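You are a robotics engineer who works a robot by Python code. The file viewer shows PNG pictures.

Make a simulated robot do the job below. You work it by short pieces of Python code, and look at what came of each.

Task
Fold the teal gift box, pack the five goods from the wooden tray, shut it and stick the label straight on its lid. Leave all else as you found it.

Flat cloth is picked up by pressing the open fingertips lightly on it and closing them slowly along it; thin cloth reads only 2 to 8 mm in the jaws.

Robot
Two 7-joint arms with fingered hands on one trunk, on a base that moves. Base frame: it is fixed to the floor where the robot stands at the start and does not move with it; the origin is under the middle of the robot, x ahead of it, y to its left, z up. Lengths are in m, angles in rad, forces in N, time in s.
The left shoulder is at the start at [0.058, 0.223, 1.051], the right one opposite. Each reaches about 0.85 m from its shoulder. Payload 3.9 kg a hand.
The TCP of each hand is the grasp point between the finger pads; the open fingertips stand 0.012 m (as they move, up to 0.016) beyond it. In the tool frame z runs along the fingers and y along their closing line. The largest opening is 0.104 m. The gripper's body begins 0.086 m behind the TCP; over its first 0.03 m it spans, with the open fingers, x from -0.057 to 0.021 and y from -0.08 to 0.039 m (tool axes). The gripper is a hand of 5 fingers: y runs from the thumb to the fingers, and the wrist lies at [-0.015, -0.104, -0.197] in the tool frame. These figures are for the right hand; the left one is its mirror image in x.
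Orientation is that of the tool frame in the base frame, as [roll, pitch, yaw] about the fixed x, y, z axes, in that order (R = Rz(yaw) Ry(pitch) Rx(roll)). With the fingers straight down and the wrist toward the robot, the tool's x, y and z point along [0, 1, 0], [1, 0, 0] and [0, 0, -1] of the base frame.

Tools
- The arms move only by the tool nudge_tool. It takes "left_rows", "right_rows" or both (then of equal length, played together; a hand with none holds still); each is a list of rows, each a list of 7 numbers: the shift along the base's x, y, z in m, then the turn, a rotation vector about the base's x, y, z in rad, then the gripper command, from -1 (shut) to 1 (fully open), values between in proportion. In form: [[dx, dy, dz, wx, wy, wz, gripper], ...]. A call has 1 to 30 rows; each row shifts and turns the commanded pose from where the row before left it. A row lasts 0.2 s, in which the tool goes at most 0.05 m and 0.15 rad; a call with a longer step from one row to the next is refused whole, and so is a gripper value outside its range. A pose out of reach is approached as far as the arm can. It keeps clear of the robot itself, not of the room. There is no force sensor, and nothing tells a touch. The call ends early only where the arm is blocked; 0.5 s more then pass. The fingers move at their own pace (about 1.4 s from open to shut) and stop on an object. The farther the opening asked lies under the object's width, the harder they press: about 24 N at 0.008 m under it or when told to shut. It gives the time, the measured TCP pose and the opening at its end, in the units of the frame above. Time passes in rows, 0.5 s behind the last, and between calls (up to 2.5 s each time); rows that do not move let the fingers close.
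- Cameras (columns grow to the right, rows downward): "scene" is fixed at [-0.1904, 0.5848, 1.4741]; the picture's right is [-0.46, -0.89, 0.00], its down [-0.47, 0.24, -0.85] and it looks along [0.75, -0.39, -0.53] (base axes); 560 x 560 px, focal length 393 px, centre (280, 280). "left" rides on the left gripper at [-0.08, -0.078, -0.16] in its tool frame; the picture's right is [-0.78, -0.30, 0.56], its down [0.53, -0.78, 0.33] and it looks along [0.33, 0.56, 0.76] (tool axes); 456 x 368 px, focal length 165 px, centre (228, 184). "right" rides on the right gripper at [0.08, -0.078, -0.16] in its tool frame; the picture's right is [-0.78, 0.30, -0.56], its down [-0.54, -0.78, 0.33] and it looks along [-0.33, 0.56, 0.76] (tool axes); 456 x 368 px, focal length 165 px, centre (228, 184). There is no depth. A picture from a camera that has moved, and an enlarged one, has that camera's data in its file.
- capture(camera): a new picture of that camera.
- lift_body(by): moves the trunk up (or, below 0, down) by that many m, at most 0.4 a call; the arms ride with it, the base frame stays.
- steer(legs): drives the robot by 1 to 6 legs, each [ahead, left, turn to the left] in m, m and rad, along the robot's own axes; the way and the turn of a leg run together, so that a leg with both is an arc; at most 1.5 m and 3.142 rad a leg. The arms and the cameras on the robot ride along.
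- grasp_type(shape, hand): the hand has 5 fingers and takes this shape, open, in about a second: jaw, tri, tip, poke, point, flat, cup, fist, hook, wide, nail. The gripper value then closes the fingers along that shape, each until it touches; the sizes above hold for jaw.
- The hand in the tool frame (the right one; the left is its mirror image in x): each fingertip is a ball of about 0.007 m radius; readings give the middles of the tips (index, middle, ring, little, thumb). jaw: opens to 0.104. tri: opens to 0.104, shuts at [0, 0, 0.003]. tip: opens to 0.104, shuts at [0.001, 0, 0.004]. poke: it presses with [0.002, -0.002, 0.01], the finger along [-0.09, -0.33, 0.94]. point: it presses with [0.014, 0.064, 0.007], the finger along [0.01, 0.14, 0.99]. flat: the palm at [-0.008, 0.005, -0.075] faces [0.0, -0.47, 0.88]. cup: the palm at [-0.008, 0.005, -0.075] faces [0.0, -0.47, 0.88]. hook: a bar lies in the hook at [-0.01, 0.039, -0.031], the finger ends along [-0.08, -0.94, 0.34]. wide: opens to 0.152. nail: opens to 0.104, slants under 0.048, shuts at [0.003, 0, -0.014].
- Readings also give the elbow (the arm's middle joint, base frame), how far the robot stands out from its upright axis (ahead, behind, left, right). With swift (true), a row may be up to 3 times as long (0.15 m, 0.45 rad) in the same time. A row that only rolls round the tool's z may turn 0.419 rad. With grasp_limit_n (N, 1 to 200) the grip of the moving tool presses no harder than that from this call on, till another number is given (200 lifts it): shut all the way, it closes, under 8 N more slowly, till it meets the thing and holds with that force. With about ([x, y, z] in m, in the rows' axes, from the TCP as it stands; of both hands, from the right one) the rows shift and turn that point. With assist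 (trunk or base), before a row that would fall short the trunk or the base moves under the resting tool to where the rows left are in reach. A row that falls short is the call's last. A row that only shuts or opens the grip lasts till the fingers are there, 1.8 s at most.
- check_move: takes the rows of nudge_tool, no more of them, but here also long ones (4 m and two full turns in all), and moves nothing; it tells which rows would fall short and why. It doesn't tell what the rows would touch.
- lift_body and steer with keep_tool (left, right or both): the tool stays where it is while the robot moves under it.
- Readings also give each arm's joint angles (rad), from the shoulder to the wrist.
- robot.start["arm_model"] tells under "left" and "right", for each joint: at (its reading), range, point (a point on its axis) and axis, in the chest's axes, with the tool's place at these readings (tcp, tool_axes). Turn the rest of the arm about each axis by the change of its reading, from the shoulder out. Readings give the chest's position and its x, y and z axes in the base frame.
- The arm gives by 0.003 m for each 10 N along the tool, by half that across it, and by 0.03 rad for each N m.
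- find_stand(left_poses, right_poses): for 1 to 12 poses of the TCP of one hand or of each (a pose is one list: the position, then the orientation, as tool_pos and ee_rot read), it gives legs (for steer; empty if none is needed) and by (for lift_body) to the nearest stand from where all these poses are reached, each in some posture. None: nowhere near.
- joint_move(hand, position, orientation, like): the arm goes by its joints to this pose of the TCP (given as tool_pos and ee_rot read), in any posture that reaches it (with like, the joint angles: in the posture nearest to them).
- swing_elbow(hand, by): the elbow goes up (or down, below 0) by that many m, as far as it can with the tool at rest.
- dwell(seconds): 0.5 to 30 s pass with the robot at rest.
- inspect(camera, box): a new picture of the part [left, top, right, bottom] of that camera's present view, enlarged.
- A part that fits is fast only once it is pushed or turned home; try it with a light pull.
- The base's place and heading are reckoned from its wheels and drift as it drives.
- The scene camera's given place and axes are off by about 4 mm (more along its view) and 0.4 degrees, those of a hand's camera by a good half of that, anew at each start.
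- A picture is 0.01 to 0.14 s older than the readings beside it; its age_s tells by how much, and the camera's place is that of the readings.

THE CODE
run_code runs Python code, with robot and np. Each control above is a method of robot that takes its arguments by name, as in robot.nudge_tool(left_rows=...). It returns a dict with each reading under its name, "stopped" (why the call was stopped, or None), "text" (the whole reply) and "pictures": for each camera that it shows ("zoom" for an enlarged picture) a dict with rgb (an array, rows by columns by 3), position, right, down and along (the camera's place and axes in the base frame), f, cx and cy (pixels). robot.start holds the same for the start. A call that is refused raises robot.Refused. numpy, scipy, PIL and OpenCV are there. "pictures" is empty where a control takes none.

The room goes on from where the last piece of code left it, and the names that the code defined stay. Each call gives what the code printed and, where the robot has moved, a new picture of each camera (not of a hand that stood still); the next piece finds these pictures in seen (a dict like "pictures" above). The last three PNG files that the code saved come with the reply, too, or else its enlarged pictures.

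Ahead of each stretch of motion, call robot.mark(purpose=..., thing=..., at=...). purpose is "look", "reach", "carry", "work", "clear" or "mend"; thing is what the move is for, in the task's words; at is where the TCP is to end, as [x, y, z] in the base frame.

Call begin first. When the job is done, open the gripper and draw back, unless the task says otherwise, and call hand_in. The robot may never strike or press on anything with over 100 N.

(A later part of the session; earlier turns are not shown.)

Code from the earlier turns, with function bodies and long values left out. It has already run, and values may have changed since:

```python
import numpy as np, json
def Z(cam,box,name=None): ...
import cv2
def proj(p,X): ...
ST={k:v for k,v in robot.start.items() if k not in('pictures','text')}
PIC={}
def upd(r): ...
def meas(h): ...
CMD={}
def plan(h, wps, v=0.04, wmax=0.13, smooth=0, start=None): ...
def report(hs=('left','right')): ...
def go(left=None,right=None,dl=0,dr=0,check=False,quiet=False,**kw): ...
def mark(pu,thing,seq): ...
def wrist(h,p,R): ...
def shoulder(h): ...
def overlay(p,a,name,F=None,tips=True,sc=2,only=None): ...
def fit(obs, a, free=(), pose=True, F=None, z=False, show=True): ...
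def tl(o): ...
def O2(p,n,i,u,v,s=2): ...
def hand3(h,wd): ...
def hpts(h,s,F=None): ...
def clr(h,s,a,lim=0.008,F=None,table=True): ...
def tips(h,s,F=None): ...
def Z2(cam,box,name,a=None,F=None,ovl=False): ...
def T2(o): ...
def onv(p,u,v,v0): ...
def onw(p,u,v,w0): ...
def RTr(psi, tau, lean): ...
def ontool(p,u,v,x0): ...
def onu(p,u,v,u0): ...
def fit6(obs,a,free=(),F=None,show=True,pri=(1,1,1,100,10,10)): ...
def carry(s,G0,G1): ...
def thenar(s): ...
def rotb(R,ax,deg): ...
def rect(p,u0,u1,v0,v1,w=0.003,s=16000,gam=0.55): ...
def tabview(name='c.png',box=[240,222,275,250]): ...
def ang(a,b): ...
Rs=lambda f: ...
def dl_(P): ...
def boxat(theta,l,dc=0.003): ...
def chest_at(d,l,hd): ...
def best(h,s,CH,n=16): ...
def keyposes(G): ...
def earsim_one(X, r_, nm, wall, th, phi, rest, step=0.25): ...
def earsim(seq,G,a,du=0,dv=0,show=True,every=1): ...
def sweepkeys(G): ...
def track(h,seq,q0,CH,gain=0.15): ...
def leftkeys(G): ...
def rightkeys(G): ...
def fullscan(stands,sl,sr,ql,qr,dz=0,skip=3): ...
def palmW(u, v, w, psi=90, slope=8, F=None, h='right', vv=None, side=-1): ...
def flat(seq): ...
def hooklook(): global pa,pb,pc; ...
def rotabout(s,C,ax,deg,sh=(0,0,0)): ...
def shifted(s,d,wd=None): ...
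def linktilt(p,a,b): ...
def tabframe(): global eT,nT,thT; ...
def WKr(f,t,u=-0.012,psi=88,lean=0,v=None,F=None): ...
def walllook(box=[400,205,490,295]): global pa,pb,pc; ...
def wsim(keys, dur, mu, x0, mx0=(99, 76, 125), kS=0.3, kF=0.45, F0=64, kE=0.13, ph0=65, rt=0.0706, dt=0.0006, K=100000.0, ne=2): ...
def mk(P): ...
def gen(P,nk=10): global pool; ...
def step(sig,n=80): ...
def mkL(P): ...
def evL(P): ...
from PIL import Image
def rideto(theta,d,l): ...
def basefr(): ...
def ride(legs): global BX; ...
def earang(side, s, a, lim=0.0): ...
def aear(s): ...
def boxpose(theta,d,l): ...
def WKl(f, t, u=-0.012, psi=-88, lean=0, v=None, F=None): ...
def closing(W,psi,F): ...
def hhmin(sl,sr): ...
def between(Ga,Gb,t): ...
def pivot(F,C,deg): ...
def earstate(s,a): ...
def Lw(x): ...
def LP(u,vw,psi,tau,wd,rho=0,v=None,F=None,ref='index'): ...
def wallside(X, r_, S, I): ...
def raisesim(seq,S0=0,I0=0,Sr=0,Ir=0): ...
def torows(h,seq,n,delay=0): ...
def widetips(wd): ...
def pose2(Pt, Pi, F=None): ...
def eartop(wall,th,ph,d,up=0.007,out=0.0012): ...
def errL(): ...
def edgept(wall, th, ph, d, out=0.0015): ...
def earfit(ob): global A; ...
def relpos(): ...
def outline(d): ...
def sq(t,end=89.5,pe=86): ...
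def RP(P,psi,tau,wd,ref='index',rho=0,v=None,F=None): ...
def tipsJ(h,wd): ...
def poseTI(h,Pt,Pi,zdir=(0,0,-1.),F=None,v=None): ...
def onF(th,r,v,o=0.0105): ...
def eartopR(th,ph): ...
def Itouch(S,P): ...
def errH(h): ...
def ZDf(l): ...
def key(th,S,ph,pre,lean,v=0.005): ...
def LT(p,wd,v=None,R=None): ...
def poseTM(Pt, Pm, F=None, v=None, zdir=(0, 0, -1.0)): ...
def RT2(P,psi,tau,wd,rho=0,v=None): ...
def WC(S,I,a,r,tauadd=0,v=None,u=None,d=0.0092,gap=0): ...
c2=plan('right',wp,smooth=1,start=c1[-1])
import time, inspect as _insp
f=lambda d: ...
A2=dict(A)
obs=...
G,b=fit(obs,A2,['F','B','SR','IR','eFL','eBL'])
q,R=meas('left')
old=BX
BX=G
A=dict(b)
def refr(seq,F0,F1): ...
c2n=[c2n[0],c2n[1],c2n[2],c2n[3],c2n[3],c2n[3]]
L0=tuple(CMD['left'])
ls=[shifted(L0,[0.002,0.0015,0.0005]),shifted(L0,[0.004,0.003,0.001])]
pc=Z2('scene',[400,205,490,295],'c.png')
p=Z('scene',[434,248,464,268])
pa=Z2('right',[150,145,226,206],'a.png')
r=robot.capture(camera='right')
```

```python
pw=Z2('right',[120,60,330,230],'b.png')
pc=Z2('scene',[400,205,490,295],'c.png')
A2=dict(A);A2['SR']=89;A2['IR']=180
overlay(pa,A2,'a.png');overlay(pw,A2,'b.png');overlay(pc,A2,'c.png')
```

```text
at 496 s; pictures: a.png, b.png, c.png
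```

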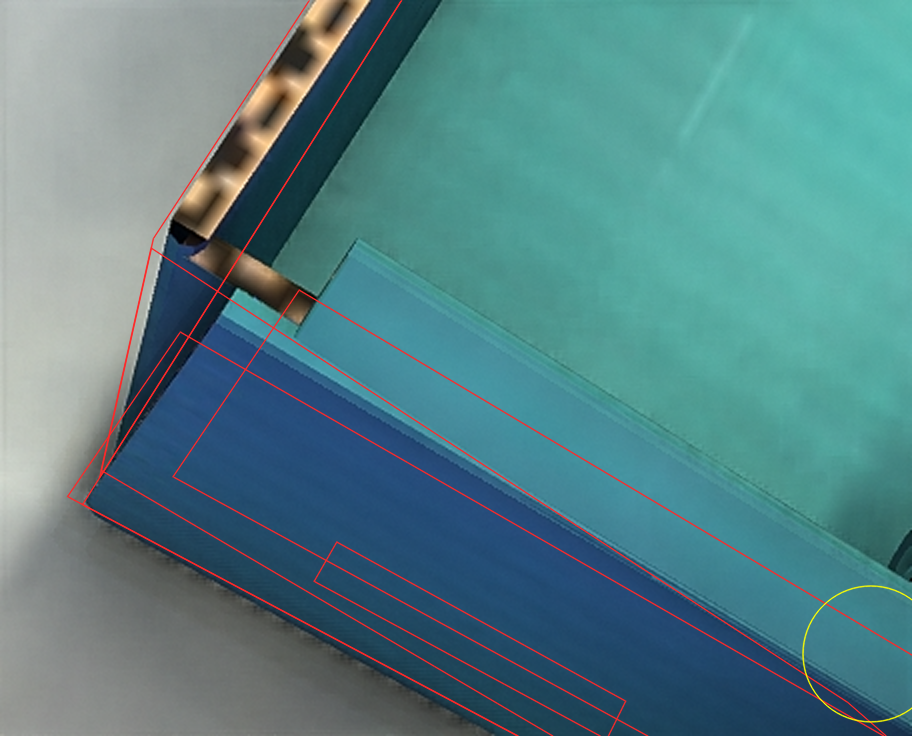

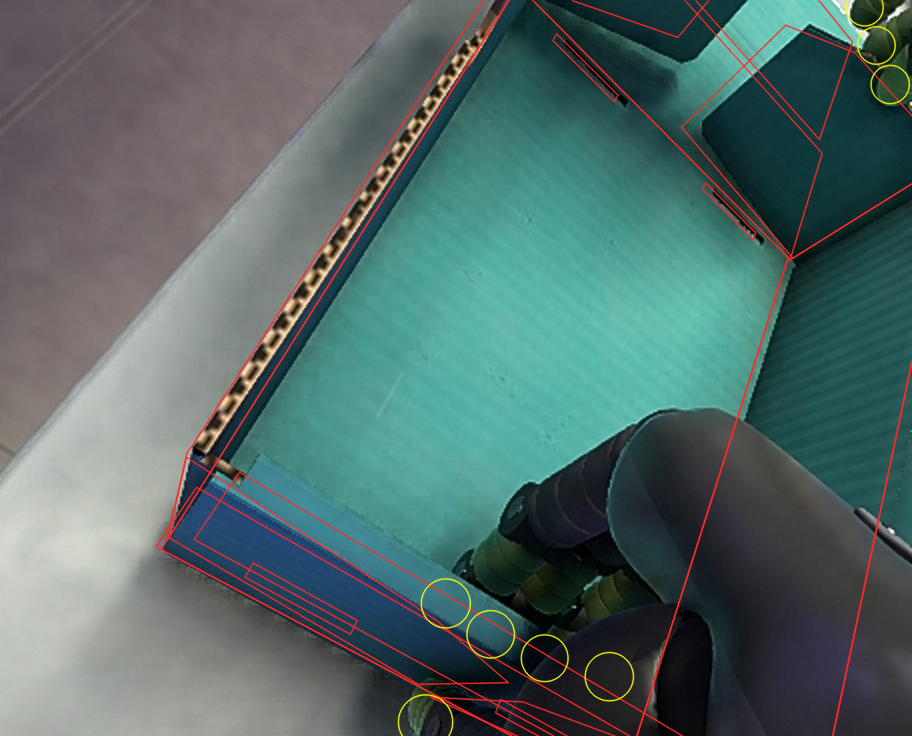

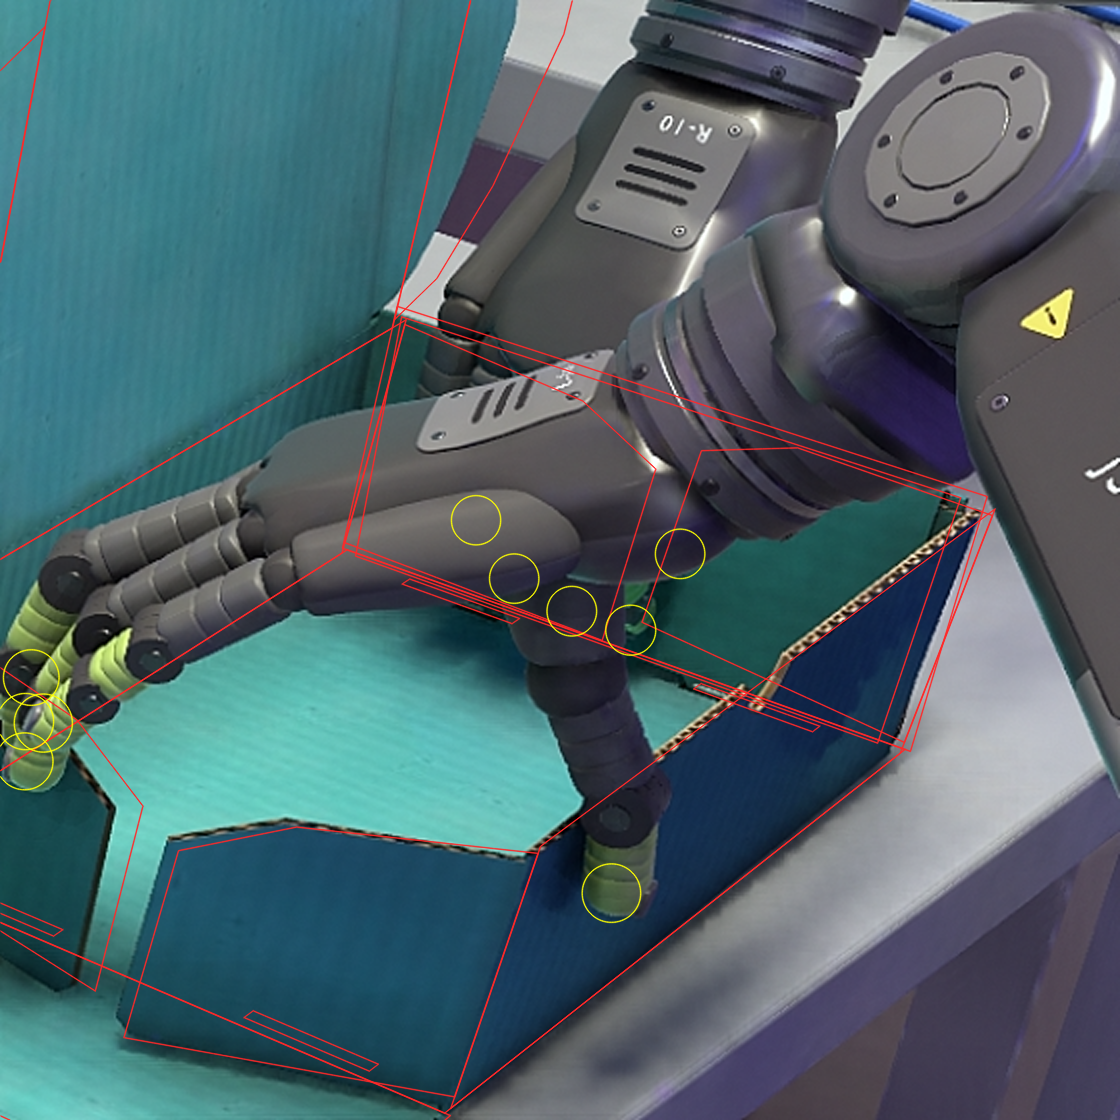

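```python
upd(robot.dwell(seconds=0.5))
obs=[O2(pa,'SR',0,105,478),O2(pa,'SR',1,238,290),O2(pa,'F',3,205,240),O2(pw,'slotL0','c',597,73),O2(pw,'slotL1','c',738,217),O2(pw,'base',2,793,263),
O2(pc,'base',0,886,748),O2(pc,'F',2,526,853),O2(pc,'F',3,974,512),O2(pc,'eFL',1,118,1018),O2(pc,'eFL',2,169,838),O2(pc,'eBL',1,76,985),O2(pc,'eBL',2,114,806),O2(pw,'eBL',1,703,125),O2(pw,'eBL',2,809,25)]
G,b=fit(obs,A2,['F','B','SR','eFL','eBL'])
BX=G;A=dict(b)
report();print(errH('left'),errH('right'))
overlay(pa,b,'a.png',F=G);overlay(pw,b,'b.png',F=G)
```

```text
shift [ 0.0035  0.0017 -0.    ] turn -0.16 heading 17.63 {'F': np.float64(85.0), 'B': np.float64(91.0), 'SR': np.float64(90.5), 'eFL': np.float64(61.6), 'eBL': np.float64(76.8)} res mm [ 0.4  1.6  1.4  0.9 -0.3 -0.6 -1.3 -0.4 -1.  -1.1  0.2 -1.4  1.1 -0.2 -0.2 -1.9  2.6 -0.9 -2.7  0.4 -1.2 -0.8 -1.8 -0.5 -1.1 -2.7 -3.2 -0.9 -1.4
 -0.3]
left tcp [-0.0335  0.1164  0.0629] err mm [ 3.4 -2.8  5.1] rot deg [ 0.1 -1.1 -0. ] w 0.1258 elbow [-0.368  0.305  0.178] q [1.484, 0.464, -1.21, 1.637, 0.7, -1.471, 1.073]
    idx [0.0386 0.13   0.0751] mid [0.0297 0.1463 0.0724] thumb [-0.1006  0.0972  0.0605]
right tcp [-0.0077 -0.1279  0.0274] err mm [ 3.5 -1.2 -0.2] rot deg [0.  0.1 0.1] w 0.0131 elbow [-0.195 -0.39   0.349] q [2.133, 0.485, -2.299, 1.318, -0.723, 0.873, 2.286]
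    idx [-0.0132 -0.1186  0.0219] mid [ 0.0039 -0.1179  0.0214] thumb [-0.0091 -0.1381  0.029 ]
t 496.1 chest [0.0727, -0.7036, 1.0569]
[ 0.00341308 -0.00282066  0.00510134] [ 0.00345718 -0.00119205 -0.00017874]
at 496 s; pictures: scene, right, a.png, b.png
```

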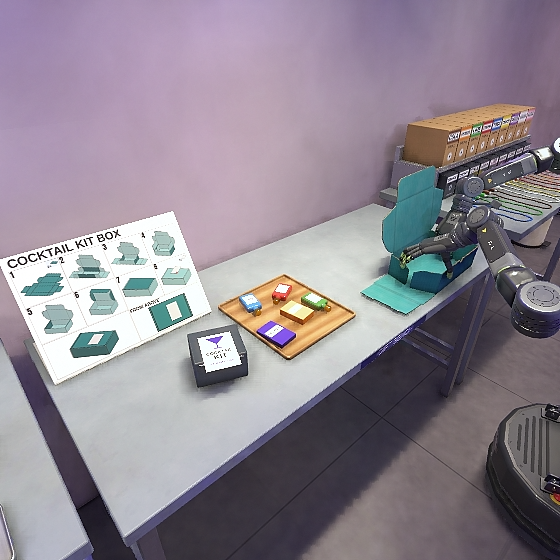

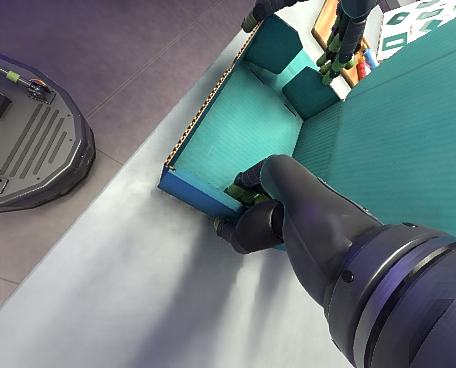

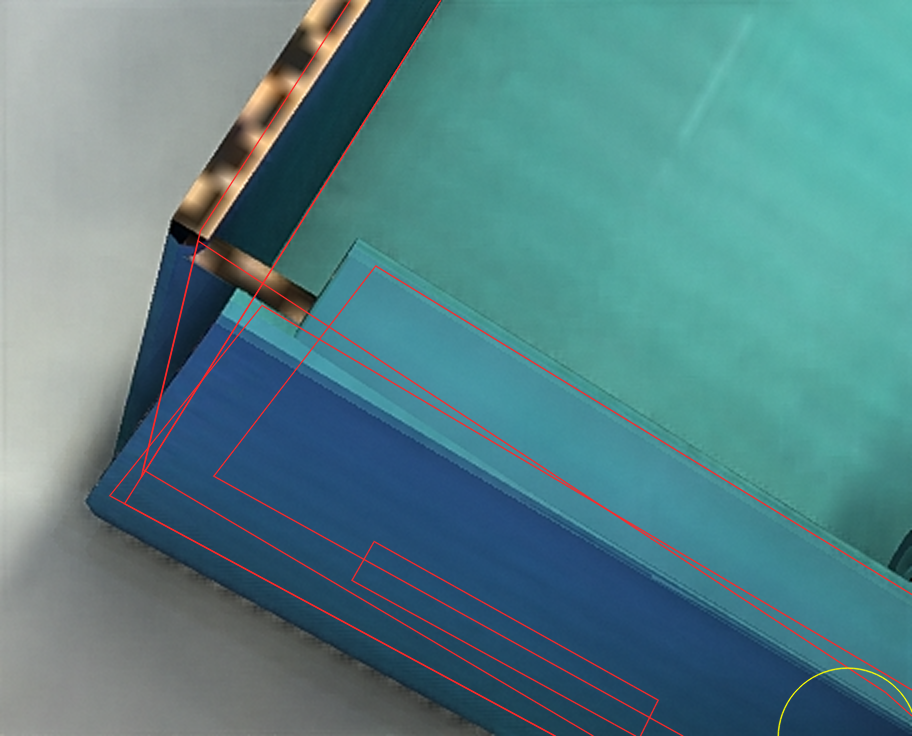

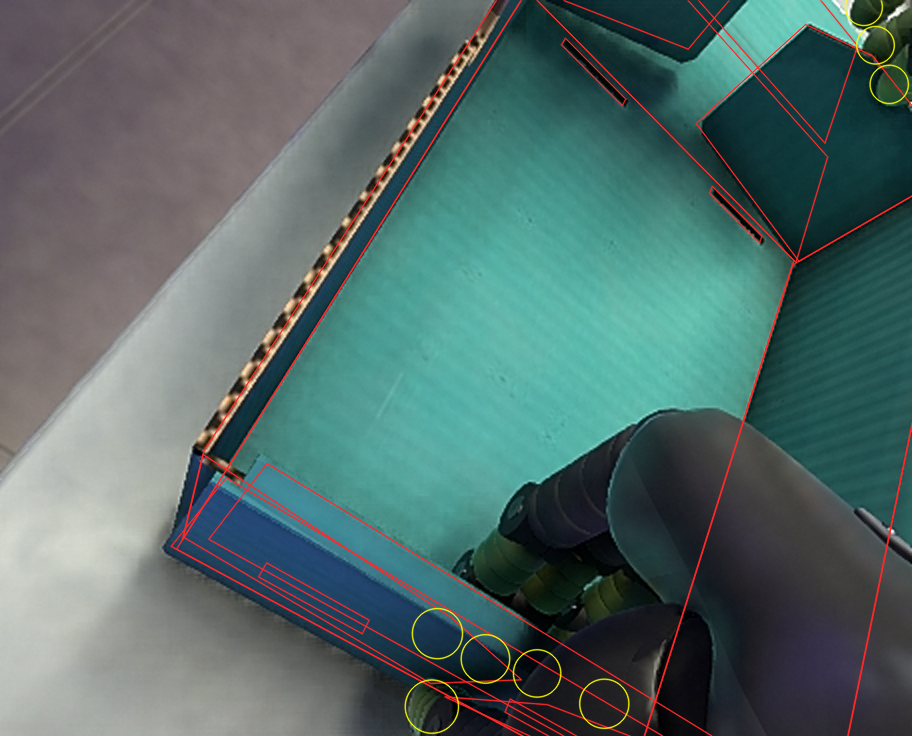

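```python
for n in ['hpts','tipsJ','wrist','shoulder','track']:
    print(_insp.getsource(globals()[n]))
print(np.round(ST['left_fingertips'],4).tolist(),np.round(ST['right_fingertips'],4).tolist())
print(np.round(BX.b(shoulder('left')),3),np.round(BX.b(shoulder('right')),3))
X,r_,nm=hpts('right',tuple(CMD['right']))
for n in sorted(set(nm)): print(n,np.round(X[nm==n].min(0),3),np.round(X[nm==n].max(0),3),r_[nm==n].max())
```

```text
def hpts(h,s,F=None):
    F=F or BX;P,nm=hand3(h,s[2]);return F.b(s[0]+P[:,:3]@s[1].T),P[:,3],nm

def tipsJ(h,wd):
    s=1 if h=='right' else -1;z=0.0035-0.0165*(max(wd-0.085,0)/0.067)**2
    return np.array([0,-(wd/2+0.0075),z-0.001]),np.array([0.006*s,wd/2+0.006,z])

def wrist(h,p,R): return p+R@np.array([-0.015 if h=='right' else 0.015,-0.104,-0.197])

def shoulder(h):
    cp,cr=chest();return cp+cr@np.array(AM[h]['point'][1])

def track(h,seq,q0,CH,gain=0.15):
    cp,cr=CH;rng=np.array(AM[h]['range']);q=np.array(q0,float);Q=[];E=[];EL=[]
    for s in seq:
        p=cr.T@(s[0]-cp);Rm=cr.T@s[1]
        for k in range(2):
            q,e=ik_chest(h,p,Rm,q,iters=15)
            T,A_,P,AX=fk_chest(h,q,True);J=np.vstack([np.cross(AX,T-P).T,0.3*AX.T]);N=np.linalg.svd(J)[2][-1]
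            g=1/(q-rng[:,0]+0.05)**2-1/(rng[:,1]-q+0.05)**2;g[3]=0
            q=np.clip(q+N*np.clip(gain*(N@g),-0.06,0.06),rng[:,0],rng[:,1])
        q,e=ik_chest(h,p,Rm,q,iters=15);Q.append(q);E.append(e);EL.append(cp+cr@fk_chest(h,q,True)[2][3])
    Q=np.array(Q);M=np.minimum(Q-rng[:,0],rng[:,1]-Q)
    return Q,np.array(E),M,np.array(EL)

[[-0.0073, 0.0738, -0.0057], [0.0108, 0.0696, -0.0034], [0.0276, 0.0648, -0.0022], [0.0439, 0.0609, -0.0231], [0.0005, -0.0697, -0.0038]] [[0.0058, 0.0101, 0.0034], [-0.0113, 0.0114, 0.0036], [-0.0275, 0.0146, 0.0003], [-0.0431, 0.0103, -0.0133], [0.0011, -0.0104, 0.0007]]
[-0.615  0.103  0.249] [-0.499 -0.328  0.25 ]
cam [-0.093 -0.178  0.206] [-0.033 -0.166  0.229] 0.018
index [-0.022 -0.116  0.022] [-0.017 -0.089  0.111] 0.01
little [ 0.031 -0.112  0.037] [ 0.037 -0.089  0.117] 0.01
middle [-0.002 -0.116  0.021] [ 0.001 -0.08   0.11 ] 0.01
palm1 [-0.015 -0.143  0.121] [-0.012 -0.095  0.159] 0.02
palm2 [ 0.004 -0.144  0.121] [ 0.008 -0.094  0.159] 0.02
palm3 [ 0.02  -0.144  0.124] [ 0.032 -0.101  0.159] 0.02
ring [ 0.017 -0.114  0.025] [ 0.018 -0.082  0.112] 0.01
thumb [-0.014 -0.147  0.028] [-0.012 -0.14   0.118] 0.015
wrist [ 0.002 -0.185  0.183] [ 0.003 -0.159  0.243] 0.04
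at 496 s; pictures: none, as the robot has not moved
```

```python
L0=tuple(CMD['left']);R0=tuple(CMD['right'])
Ap=dict(A);Ap['B']=86
def pressL(u,v,w,psi=-30,tau=25,wd=0.008,vv=None): return LP(u,(v,w),psi,tau,wd,v=vv)
for psi,tau in((-30,25),(-40,25),(-20,25),(-30,32)):
    s=pressL(-0.058,-0.122,0.088,psi,tau)[:3]
    print(psi,tau,hhmin(s,R0),clr('left',s,Ap,0.012),round(np.linalg.norm(wrist('left',s[0],s[1])-shoulder('left')),3),f(tips('left',s)))
w1=shifted(L0,[-0.002,0,0.032],0.134)+(0.02,)
lw=plan('left',[w1,LP(-0.0,(0.03,0.135),-12,16,0.085),pressL(-0.055,-0.085,0.125,-27,23,0.03),pressL(-0.058,-0.121,0.104,vv=0.025)],v=0.045,smooth=1)
lw.append(lw[-1])
for s in lw: print(np.round(BX.b(s[0]),3),round(s[2],3),hhmin(s,R0),clr('left',s,Ap,0.006))
r=go(left=lw,check=True)
```

```text
-30 25 (np.float64(-0.001), np.str_('ring'), np.str_('index')) {'thumb-F': 1, 'index-eFR': 4, 'index-SR': 2, 'middle-IR': 7, 'thumb-IR': 6, 'index-IR': -1} 0.421 {'thumb': [-0.073, -0.107, 0.08], 'index': [-0.058, -0.122, 0.088], 'middle': [-0.049, -0.108, 0.088], 'ring': [-0.041, -0.092, 0.092]}
-40 25 (np.float64(-0.006), np.str_('little'), np.str_('index')) {'thumb-F': 4, 'index-eFR': 4, 'index-SR': 2, 'middle-IR': 5, 'thumb-IR': 8, 'index-IR': -1} 0.436 {'thumb': [-0.07, -0.104, 0.08], 'index': [-0.058, -0.122, 0.088], 'middle': [-0.047, -0.109, 0.088], 'ring': [-0.036, -0.096, 0.092]}
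-20 25 (np.float64(0.004), np.str_('ring'), np.str_('index')) {'thumb-F': 0, 'thumb-eFR': 10, 'index-eFR': 4, 'thumb-SR': 12, 'index-SR': 2, 'middle-IR': 8, 'thumb-IR': 3, 'index-IR': -1} 0.413 {'thumb': [-0.075, -0.109, 0.08], 'index': [-0.058, -0.122, 0.088], 'middle': [-0.052, -0.106, 0.088], 'ring': [-0.046, -0.09, 0.092]}
-30 32 (np.float64(0.001), np.str_('ring'), np.str_('index')) {'thumb-F': -2, 'index-eFR': 4, 'index-SR': 2, 'middle-IR': 7, 'thumb-IR': 5, 'index-IR': -1} 0.409 {'thumb': [-0.072, -0.107, 0.077], 'index': [-0.058, -0.122, 0.088], 'middle': [-0.049, -0.108, 0.088], 'ring': [-0.042, -0.092, 0.092]}
[-0.038  0.118  0.076] 0.132 (np.float64(0.147), np.str_('cam'), np.str_('cam')) {'thumb-F': -4, 'middle-eBL': 0, 'index-eBL': -1}
[-0.039  0.111  0.091] 0.13 (np.float64(0.146), np.str_('cam'), np.str_('cam')) {}
[-0.041  0.097  0.1  ] 0.119 (np.float64(0.146), np.str_('cam'), np.str_('cam')) {}
[-0.043  0.08   0.109] 0.108 (np.float64(0.14), np.str_('index'), np.str_('middle')) {}
[-0.044  0.063  0.117] 0.097 (np.float64(0.118), np.str_('index'), np.str_('middle')) {}
[-0.047  0.043  0.122] 0.085 (np.float64(0.095), np.str_('index'), np.str_('middle')) {}
[-0.052  0.018  0.124] 0.072 (np.float64(0.07), np.str_('index'), np.str_('middle')) {}
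[-0.058 -0.01   0.122] 0.059 (np.float64(0.047), np.str_('index'), np.str_('middle')) {}
[-0.064 -0.038  0.121] 0.045 (np.float64(0.026), np.str_('index'), np.str_('index')) {}
[-0.068 -0.065  0.118] 0.032 (np.float64(0.016), np.str_('index'), np.str_('index')) {}
[-0.068 -0.088  0.112] 0.02 (np.float64(0.009), np.str_('middle'), np.str_('index')) {}
[-0.065 -0.11   0.103] 0.008 (np.float64(0.001), np.str_('ring'), np.str_('palm1')) {}
[-0.065 -0.11   0.103] 0.008 (np.float64(0.001), np.str_('ring'), np.str_('palm1')) {}
13 rows: every row is in reach
left fingertips at the last pose, as now bent (base frame): [[0.637, -0.553, 0.942], [0.639, -0.534, 0.938], [0.638, -0.518, 0.935], [0.629, -0.5, 0.952], [0.512, -0.518, 0.879]]
at 496 s; pictures: scene
```

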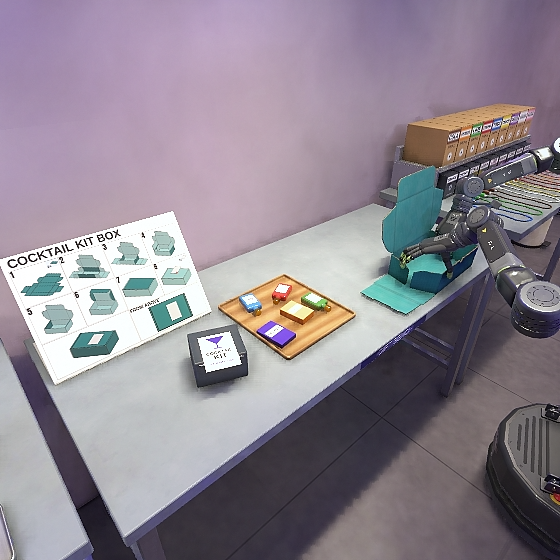

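```python
Rm=(*meas('right'),0.011)
P,nm=hand3('left',0.008);print(np.round(P[nm=='index'][::2],3).tolist())
P,nm=hand3('left',0.06);print(np.round(P[nm=='index'][::2],3).tolist())
out=[]
for u in(-0.07,-0.062,-0.054):
  for psi in(-25,-12,0):
    for tau in(8,15,25):
      for wd in(0.008,0.035,0.05,0.065):
        s=pressL(u,-0.122,0.087,psi,tau,wd)[:3];h=hhmin(s,Rm);c=clr('left',s,Ap,0.02)
        th=min([v for k,v in c.items() if k.startswith('thumb')]+[20])
        X,r_,n2=hpts('left',s);I=X[n2=='index'];tip=I[np.argmin(I[:,2])];lev=np.linalg.norm((I-tip)[:,:2],axis=1).max()
        if h[0]>=0.005 and th>=4: out.append((round(lev,3),u,psi,tau,wd,float(h[0]),str(h[1]),str(h[2]),th))
for o in sorted(out)[:22]: print(o)
```

```text
[[-0.006, 0.01, 0.004, 0.007], [-0.007, 0.015, -0.006, 0.008], [-0.007, 0.019, -0.016, 0.008], [-0.007, 0.02, -0.022, 0.008], [-0.008, 0.023, -0.033, 0.008], [-0.009, 0.026, -0.044, 0.008], [-0.009, 0.025, -0.049, 0.009], [-0.01, 0.023, -0.059, 0.009], [-0.011, 0.021, -0.07, 0.009], [-0.011, 0.02, -0.08, 0.01], [-0.012, 0.018, -0.09, 0.01]]
[[-0.006, 0.036, 0.004, 0.007], [-0.007, 0.036, -0.01, 0.008], [-0.007, 0.036, -0.016, 0.008], [-0.008, 0.036, -0.027, 0.008], [-0.009, 0.037, -0.038, 0.008], [-0.009, 0.037, -0.044, 0.008], [-0.01, 0.032, -0.054, 0.009], [-0.01, 0.028, -0.064, 0.009], [-0.011, 0.024, -0.075, 0.01], [-0.012, 0.02, -0.085, 0.01]]
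(np.float64(0.02), -0.07, -25, 8, 0.035, 0.012, 'ring', 'index', 12)
(np.float64(0.02), -0.07, -12, 8, 0.035, 0.018, 'middle', 'palm1', 17)
(np.float64(0.02), -0.07, 0, 8, 0.035, 0.019, 'palm1', 'cam', 19)
(np.float64(0.02), -0.062, -12, 8, 0.035, 0.01, 'middle', 'palm1', 9)
(np.float64(0.02), -0.062, 0, 8, 0.035, 0.013, 'middle', 'palm1', 11)
(np.float64(0.027), -0.07, -25, 8, 0.05, 0.014, 'ring', 'index', 20)
(np.float64(0.027), -0.07, -12, 8, 0.05, 0.02, 'ring', 'index', 20)
(np.float64(0.027), -0.07, 0, 8, 0.05, 0.021, 'palm1', 'cam', 20)
(np.float64(0.027), -0.062, -25, 8, 0.05, 0.006, 'ring', 'index', 17)
(np.float64(0.027), -0.062, -12, 8, 0.05, 0.012, 'ring', 'index', 20)
(np.float64(0.027), -0.062, 0, 8, 0.05, 0.017, 'middle', 'palm1', 20)
(np.float64(0.027), -0.054, 0, 8, 0.05, 0.009, 'middle', 'palm1', 18)
(np.float64(0.031), -0.07, -25, 15, 0.035, 0.015, 'ring', 'index', 11)
(np.float64(0.031), -0.07, -12, 15, 0.035, 0.022, 'ring', 'index', 16)
(np.float64(0.031), -0.07, 0, 15, 0.035, 0.023, 'index', 'cam', 18)
(np.float64(0.031), -0.062, -12, 15, 0.035, 0.014, 'ring', 'index', 8)
(np.float64(0.031), -0.062, 0, 15, 0.035, 0.019, 'middle', 'palm1', 10)
(np.float64(0.034), -0.07, -25, 8, 0.065, 0.016, 'ring', 'index', 20)
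(np.float64(0.034), -0.07, -12, 8, 0.065, 0.022, 'ring', 'index', 20)
(np.float64(0.034), -0.07, 0, 8, 0.065, 0.024, 'index', 'cam', 20)
(np.float64(0.034), -0.062, -25, 8, 0.065, 0.008, 'ring', 'index', 20)
(np.float64(0.034), -0.062, -12, 8, 0.065, 0.014, 'ring', 'index', 20)
at 496 s; pictures: none, as the robot has not moved
```

```python
def pressL(u,v,w,psi=-12,tau=14,wd=0.042,vv=None): return LP(u,(v,w),psi,tau,wd,v=vv)
w1=shifted(L0,[-0.002,0,0.034],0.134)+(0.02,)
lw=plan('left',[w1,LP(-0.01,(0.04,0.122),2,9,0.09),pressL(-0.06,-0.085,0.114,-10,13,0.05),pressL(-0.065,-0.120,0.102,vv=0.025)],v=0.045,smooth=1)
lw.append(lw[-1])
for s in lw: print(np.round(BX.b(s[0]),3),round(s[2],3),float(hhmin(s,Rm)[0]),clr('left',s,Ap,0.006))
r=go(left=lw,check=True)
if 'every row' in r['text']:
    mark('reach','top of the right side wall',lw)
    go(left=lw,grasp_limit_n=200)
    pl=PIC['left'];c=proj(pl,BX.w([-0.06,-0.122,0.05]))[0];print(c)
    pa=Z2('right',[150,145,226,206],'a.png')
    pb=Z2('left',[int(c[0]-62),int(c[1]-50),int(c[0]+62),int(c[1]+50)],'b.png')
```

```text
[-0.038  0.118  0.076] 0.132 0.149 {'thumb-F': -4, 'middle-eBL': 0, 'index-eBL': -1}
[-0.041  0.111  0.091] 0.132 0.146 {}
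[-0.046  0.094  0.1  ] 0.119 0.139 {}
[-0.053  0.072  0.108] 0.106 0.13 {}
[-0.06   0.048  0.114] 0.094 0.111 {}
[-0.068  0.016  0.115] 0.081 0.079 {}
[-0.077 -0.021  0.114] 0.068 0.047 {}
[-0.085 -0.056  0.11 ] 0.055 0.024 {}
[-0.089 -0.085  0.105] 0.047 0.021 {}
[-0.091 -0.108  0.099] 0.042 0.019 {}
[-0.091 -0.108  0.099] 0.042 0.019 {}
11 rows: every row is in reach
left fingertips at the last pose, as now bent (base frame): [[0.62, -0.538, 0.925], [0.615, -0.52, 0.921], [0.609, -0.505, 0.919], [0.599, -0.49, 0.938], [0.481, -0.545, 0.888]]
left tcp [-0.0859 -0.1134  0.0989] err mm [ 4.8 -5.   0.2] rot deg [-0.1  0.2 -0.1] w 0.04 elbow [-0.315  0.21   0.186] q [1.517, 0.147, -1.293, 1.808, 0.62, -1.431, 1.073]
    idx [-0.0614 -0.1245  0.1007] mid [-0.0554 -0.1076  0.1014] thumb [-0.1098 -0.1082  0.0898]
right tcp [-0.0083 -0.1276  0.0283] err mm [ 2.8 -0.9  0.7] rot deg [0.  0.1 0.1] w 0.0106 elbow [-0.193 -0.39   0.35 ] q [2.128, 0.483, -2.299, 1.314, -0.723, 0.871, 2.286]
    idx [-0.0146 -0.1169  0.0214] mid [ 0.0033 -0.1176  0.0223] thumb [-0.0093 -0.1432  0.0291]
t 498.9 chest [0.0729, -0.7031, 1.058]
[257.10671048 -32.67317501]
Traceback (most recent call last):
  File "code409", line 12, in <module>
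    pb=Z2('left',[int(c[0]-62),int(c[1]-50),int(c[0]+62),int(c[1]+50)],'b.png')
  File "code147", line 2, in Z2
    p=ZS(box) if cam=='scene' else Z(cam,box)
                                   ~^^^^^^^^^
  File "code2", line 3, in Z
    r=robot.inspect(camera=cam,box=[int(b) for b in box])
Refused: -82 is not a number from 0 to 368
at 499 s; pictures: scene, left, a.png
```

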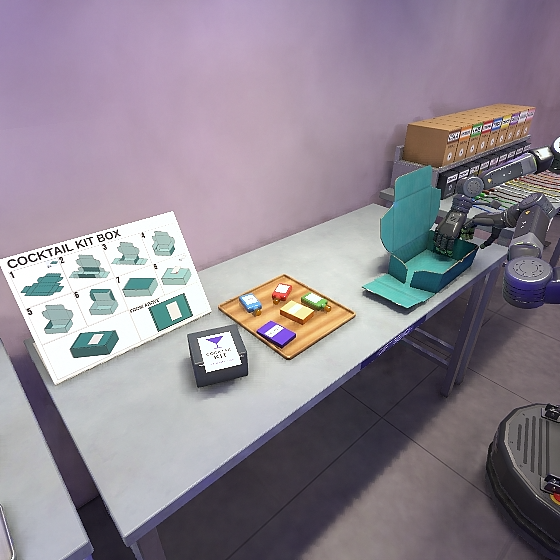

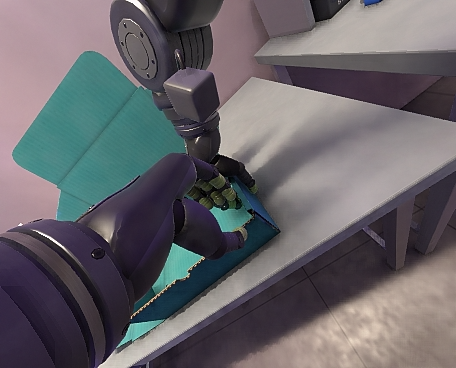

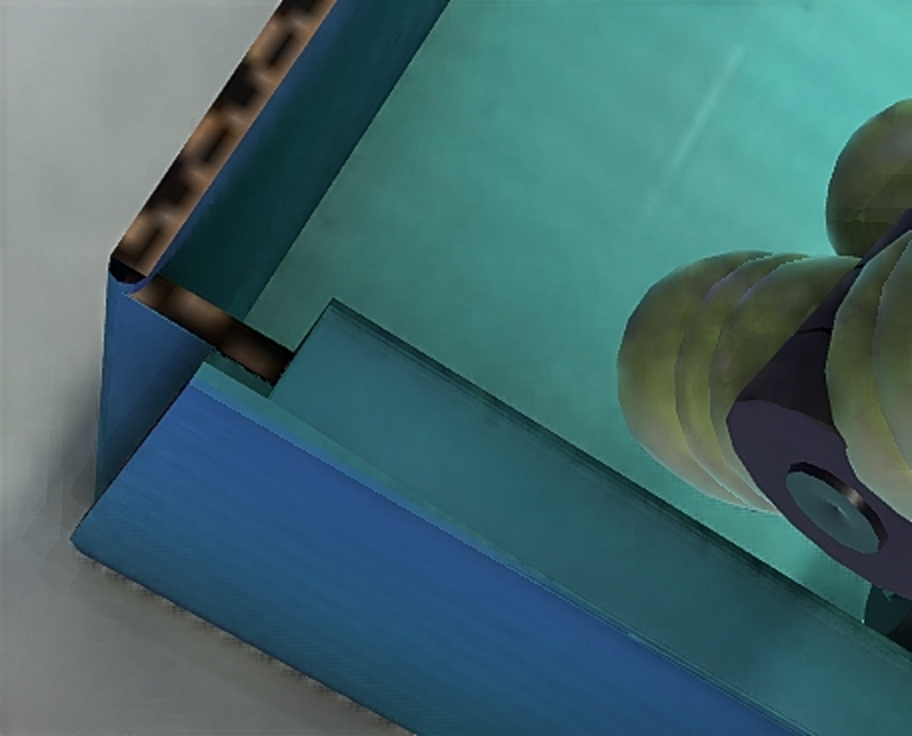

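```python
pb=Z2('left',[190,160,290,240],'b.png')
pc=Z2('scene',[400,205,490,295],'c.png')
pw=Z2('right',[120,60,330,230],'a.png')
```

```text
at 499 s; pictures: b.png, c.png, a.png
```

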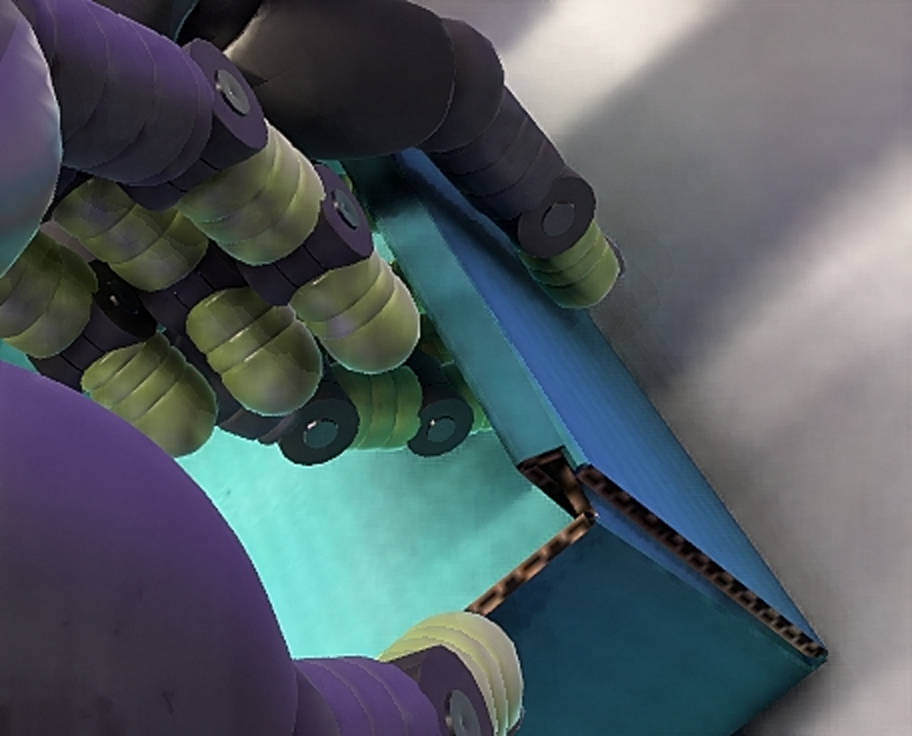

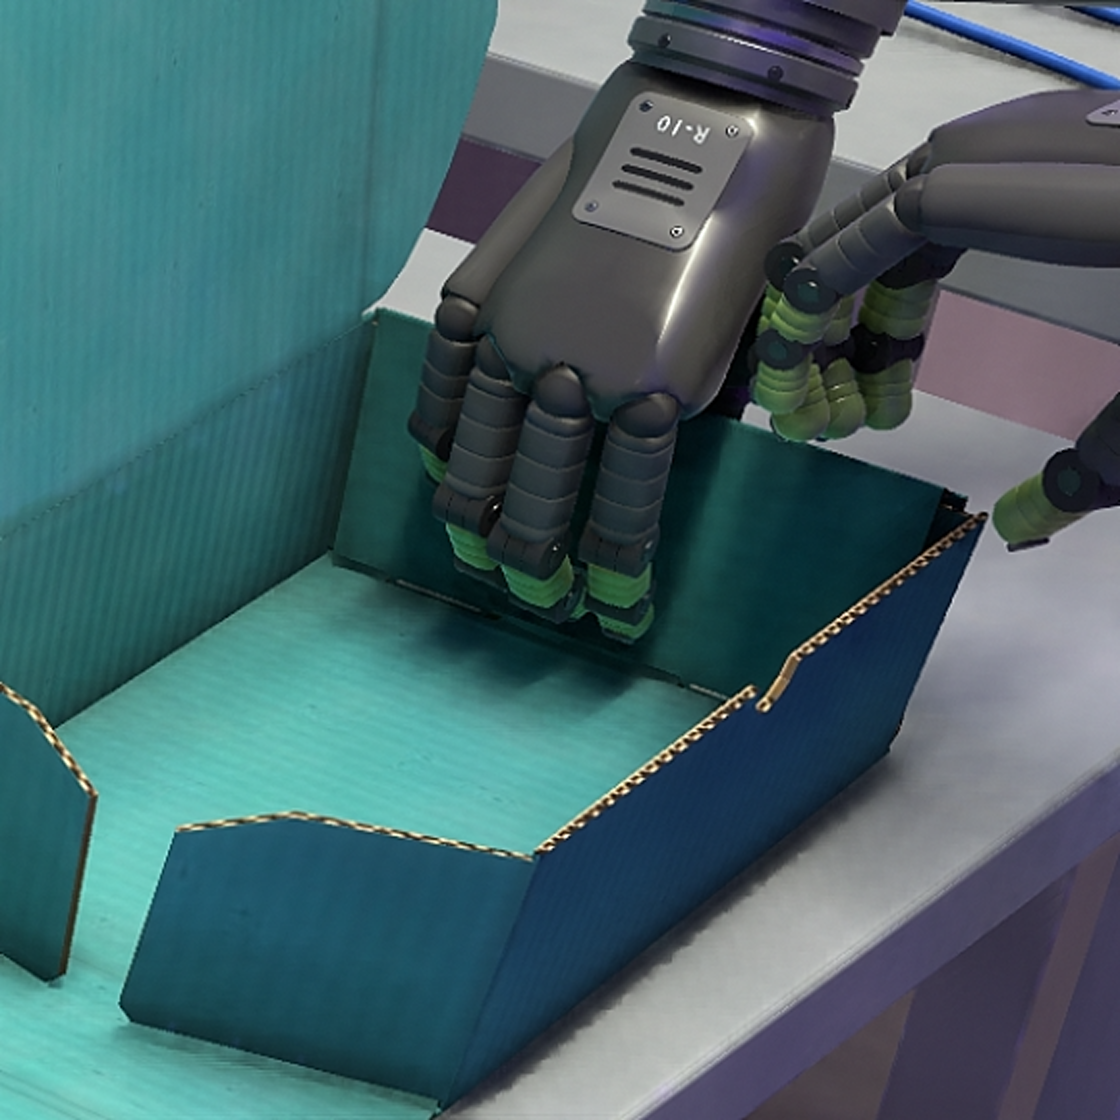

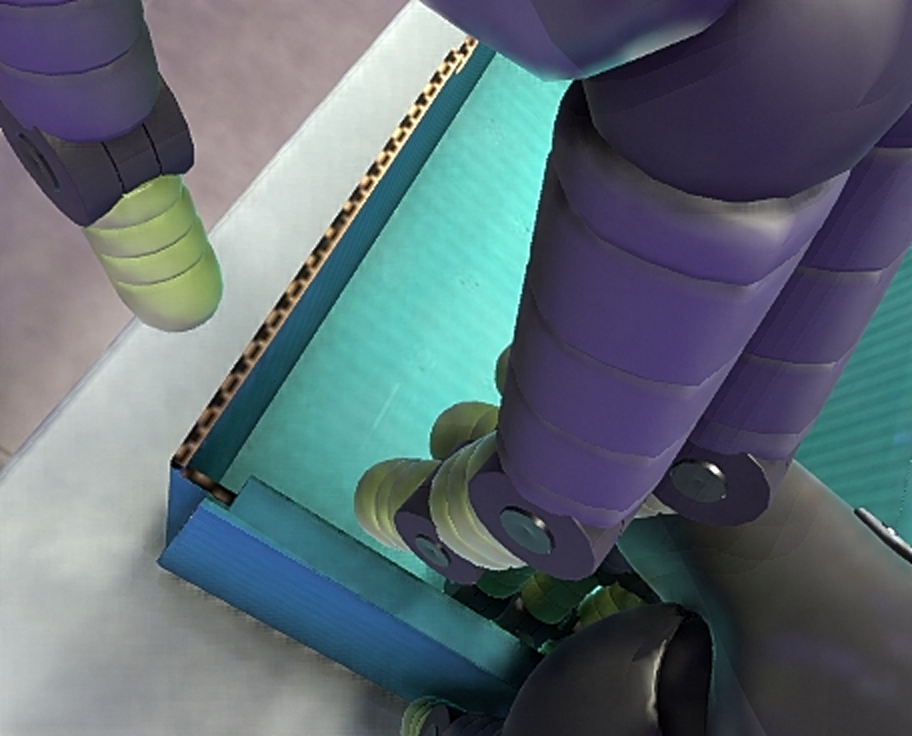

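```python
print('link inner top',T2([(pa,331,299),(pb,517,465)]))
print('link outer top',T2([(pa,270,397),(pb,563,447)]))
print('outer wall top out',T2([(pa,192,380),(pb,577,472)]))
print('outer wall top in',T2([(pa,212,352),(pb,588,463)]))
print('outer wall bottom',T2([(pa,71,540),(pb,826,655)]))
print('F top in',T2([(pa,146,276),(pb,583,512)]))
print('tip',T2([(pa,738,378),(pb,368,322)]), T2([(pw,400,503),(pb,368,322),(pc,888,405)]))
for p_,n in((pa,'a.png'),(pb,'b.png')): overlay(p_,A,n)
```

```text
link inner top (array([-0.0817, -0.1261,  0.0795]), [array([-8.4, 11.2]), array([-5.7,  2.7])])
link outer top (array([-0.0815, -0.1322,  0.0758]), [array([-7.2, 10.1]), array([-4.9,  2.6])])
outer wall top out (array([-0.0858, -0.1326,  0.0748]), [array([-3.2,  4.6]), array([-2.2,  1.2])])
outer wall top in (array([-0.0859, -0.1327,  0.0756]), [array([-13.3,  17.6]), array([-8.8,  4.5])])
outer wall bottom (array([-0.0856, -0.1336, -0.0034]), [array([-4.8,  7.1]), array([-4.1,  2.5])])
F top in (array([-0.0914, -0.1294,  0.075 ]), [array([-8.1, 10.9]), array([-5.5,  2.8])])
tip (array([-0.0616, -0.1236,  0.0994]), [array([-8. , 10.1]), array([-4.9,  1.9])]) (array([-0.0609, -0.1235,  0.0999]), [array([-1.5,  4.5]), array([-7.1, -0.2]), array([1.6, 1.7])])
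at 499 s; pictures: a.png, b.png
```

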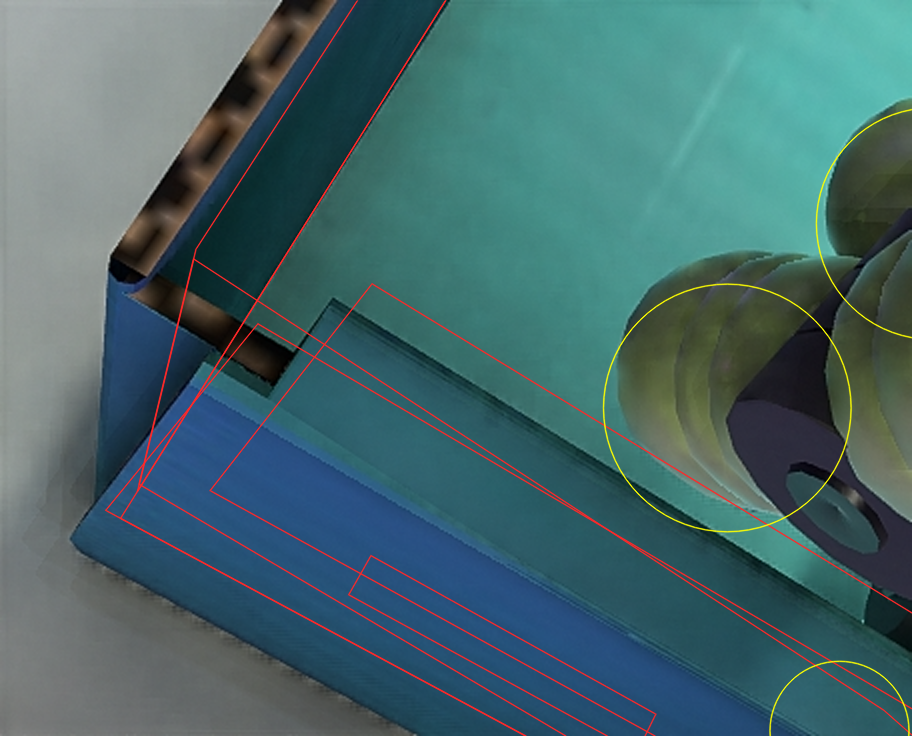

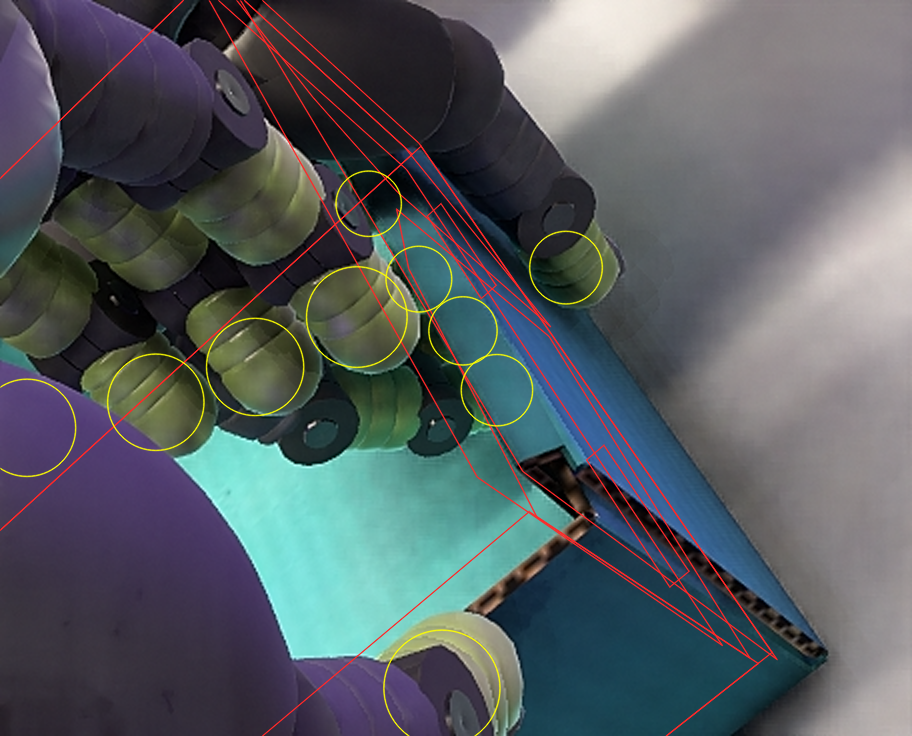

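```python
Lh=tuple(CMD['left'])
pr=[shifted(Lh,[-0.0005,-0.0032,-0.006]),shifted(Lh,[-0.001,-0.0032,-0.012]),shifted(Lh,[-0.001,-0.0032,-0.016]),shifted(Lh,[-0.001,-0.0032,-0.0205]),shifted(Lh,[-0.001,-0.0032,-0.0205])]
mark('work','top of the right side wall',pr)
go(left=pr)
pa=Z2('right',[150,145,226,206],'a.png');pb=Z2('left',[190,160,290,240],'b.png');pc=Z2('scene',[400,205,490,295],'c.png')
```

```text
left tcp [-0.089  -0.1158  0.0863] err mm [ 2.6 -4.2  8.1] rot deg [-0.4 -0.8 -0.2] w 0.0425 elbow [-0.318  0.213  0.173] q [1.484, 0.154, -1.312, 1.822, 0.571, -1.41, 1.089]
    idx [-0.0634 -0.1274  0.0902] mid [-0.0586 -0.1099  0.0893] thumb [-0.1156 -0.1101  0.0762]
right tcp [-0.0088 -0.1277  0.0282] err mm [ 2.3 -1.   0.6] rot deg [0.  0.1 0.1] w 0.0102 elbow [-0.192 -0.39   0.352] q [2.124, 0.482, -2.297, 1.311, -0.721, 0.873, 2.285]
    idx [-0.0151 -0.1171  0.0213] mid [ 0.0028 -0.1178  0.0222] thumb [-0.0098 -0.1433  0.029 ]
t 500.2 chest [0.0717, -0.704, 1.0587]
at 500 s; pictures: scene, left, a.png, b.png, c.png
```

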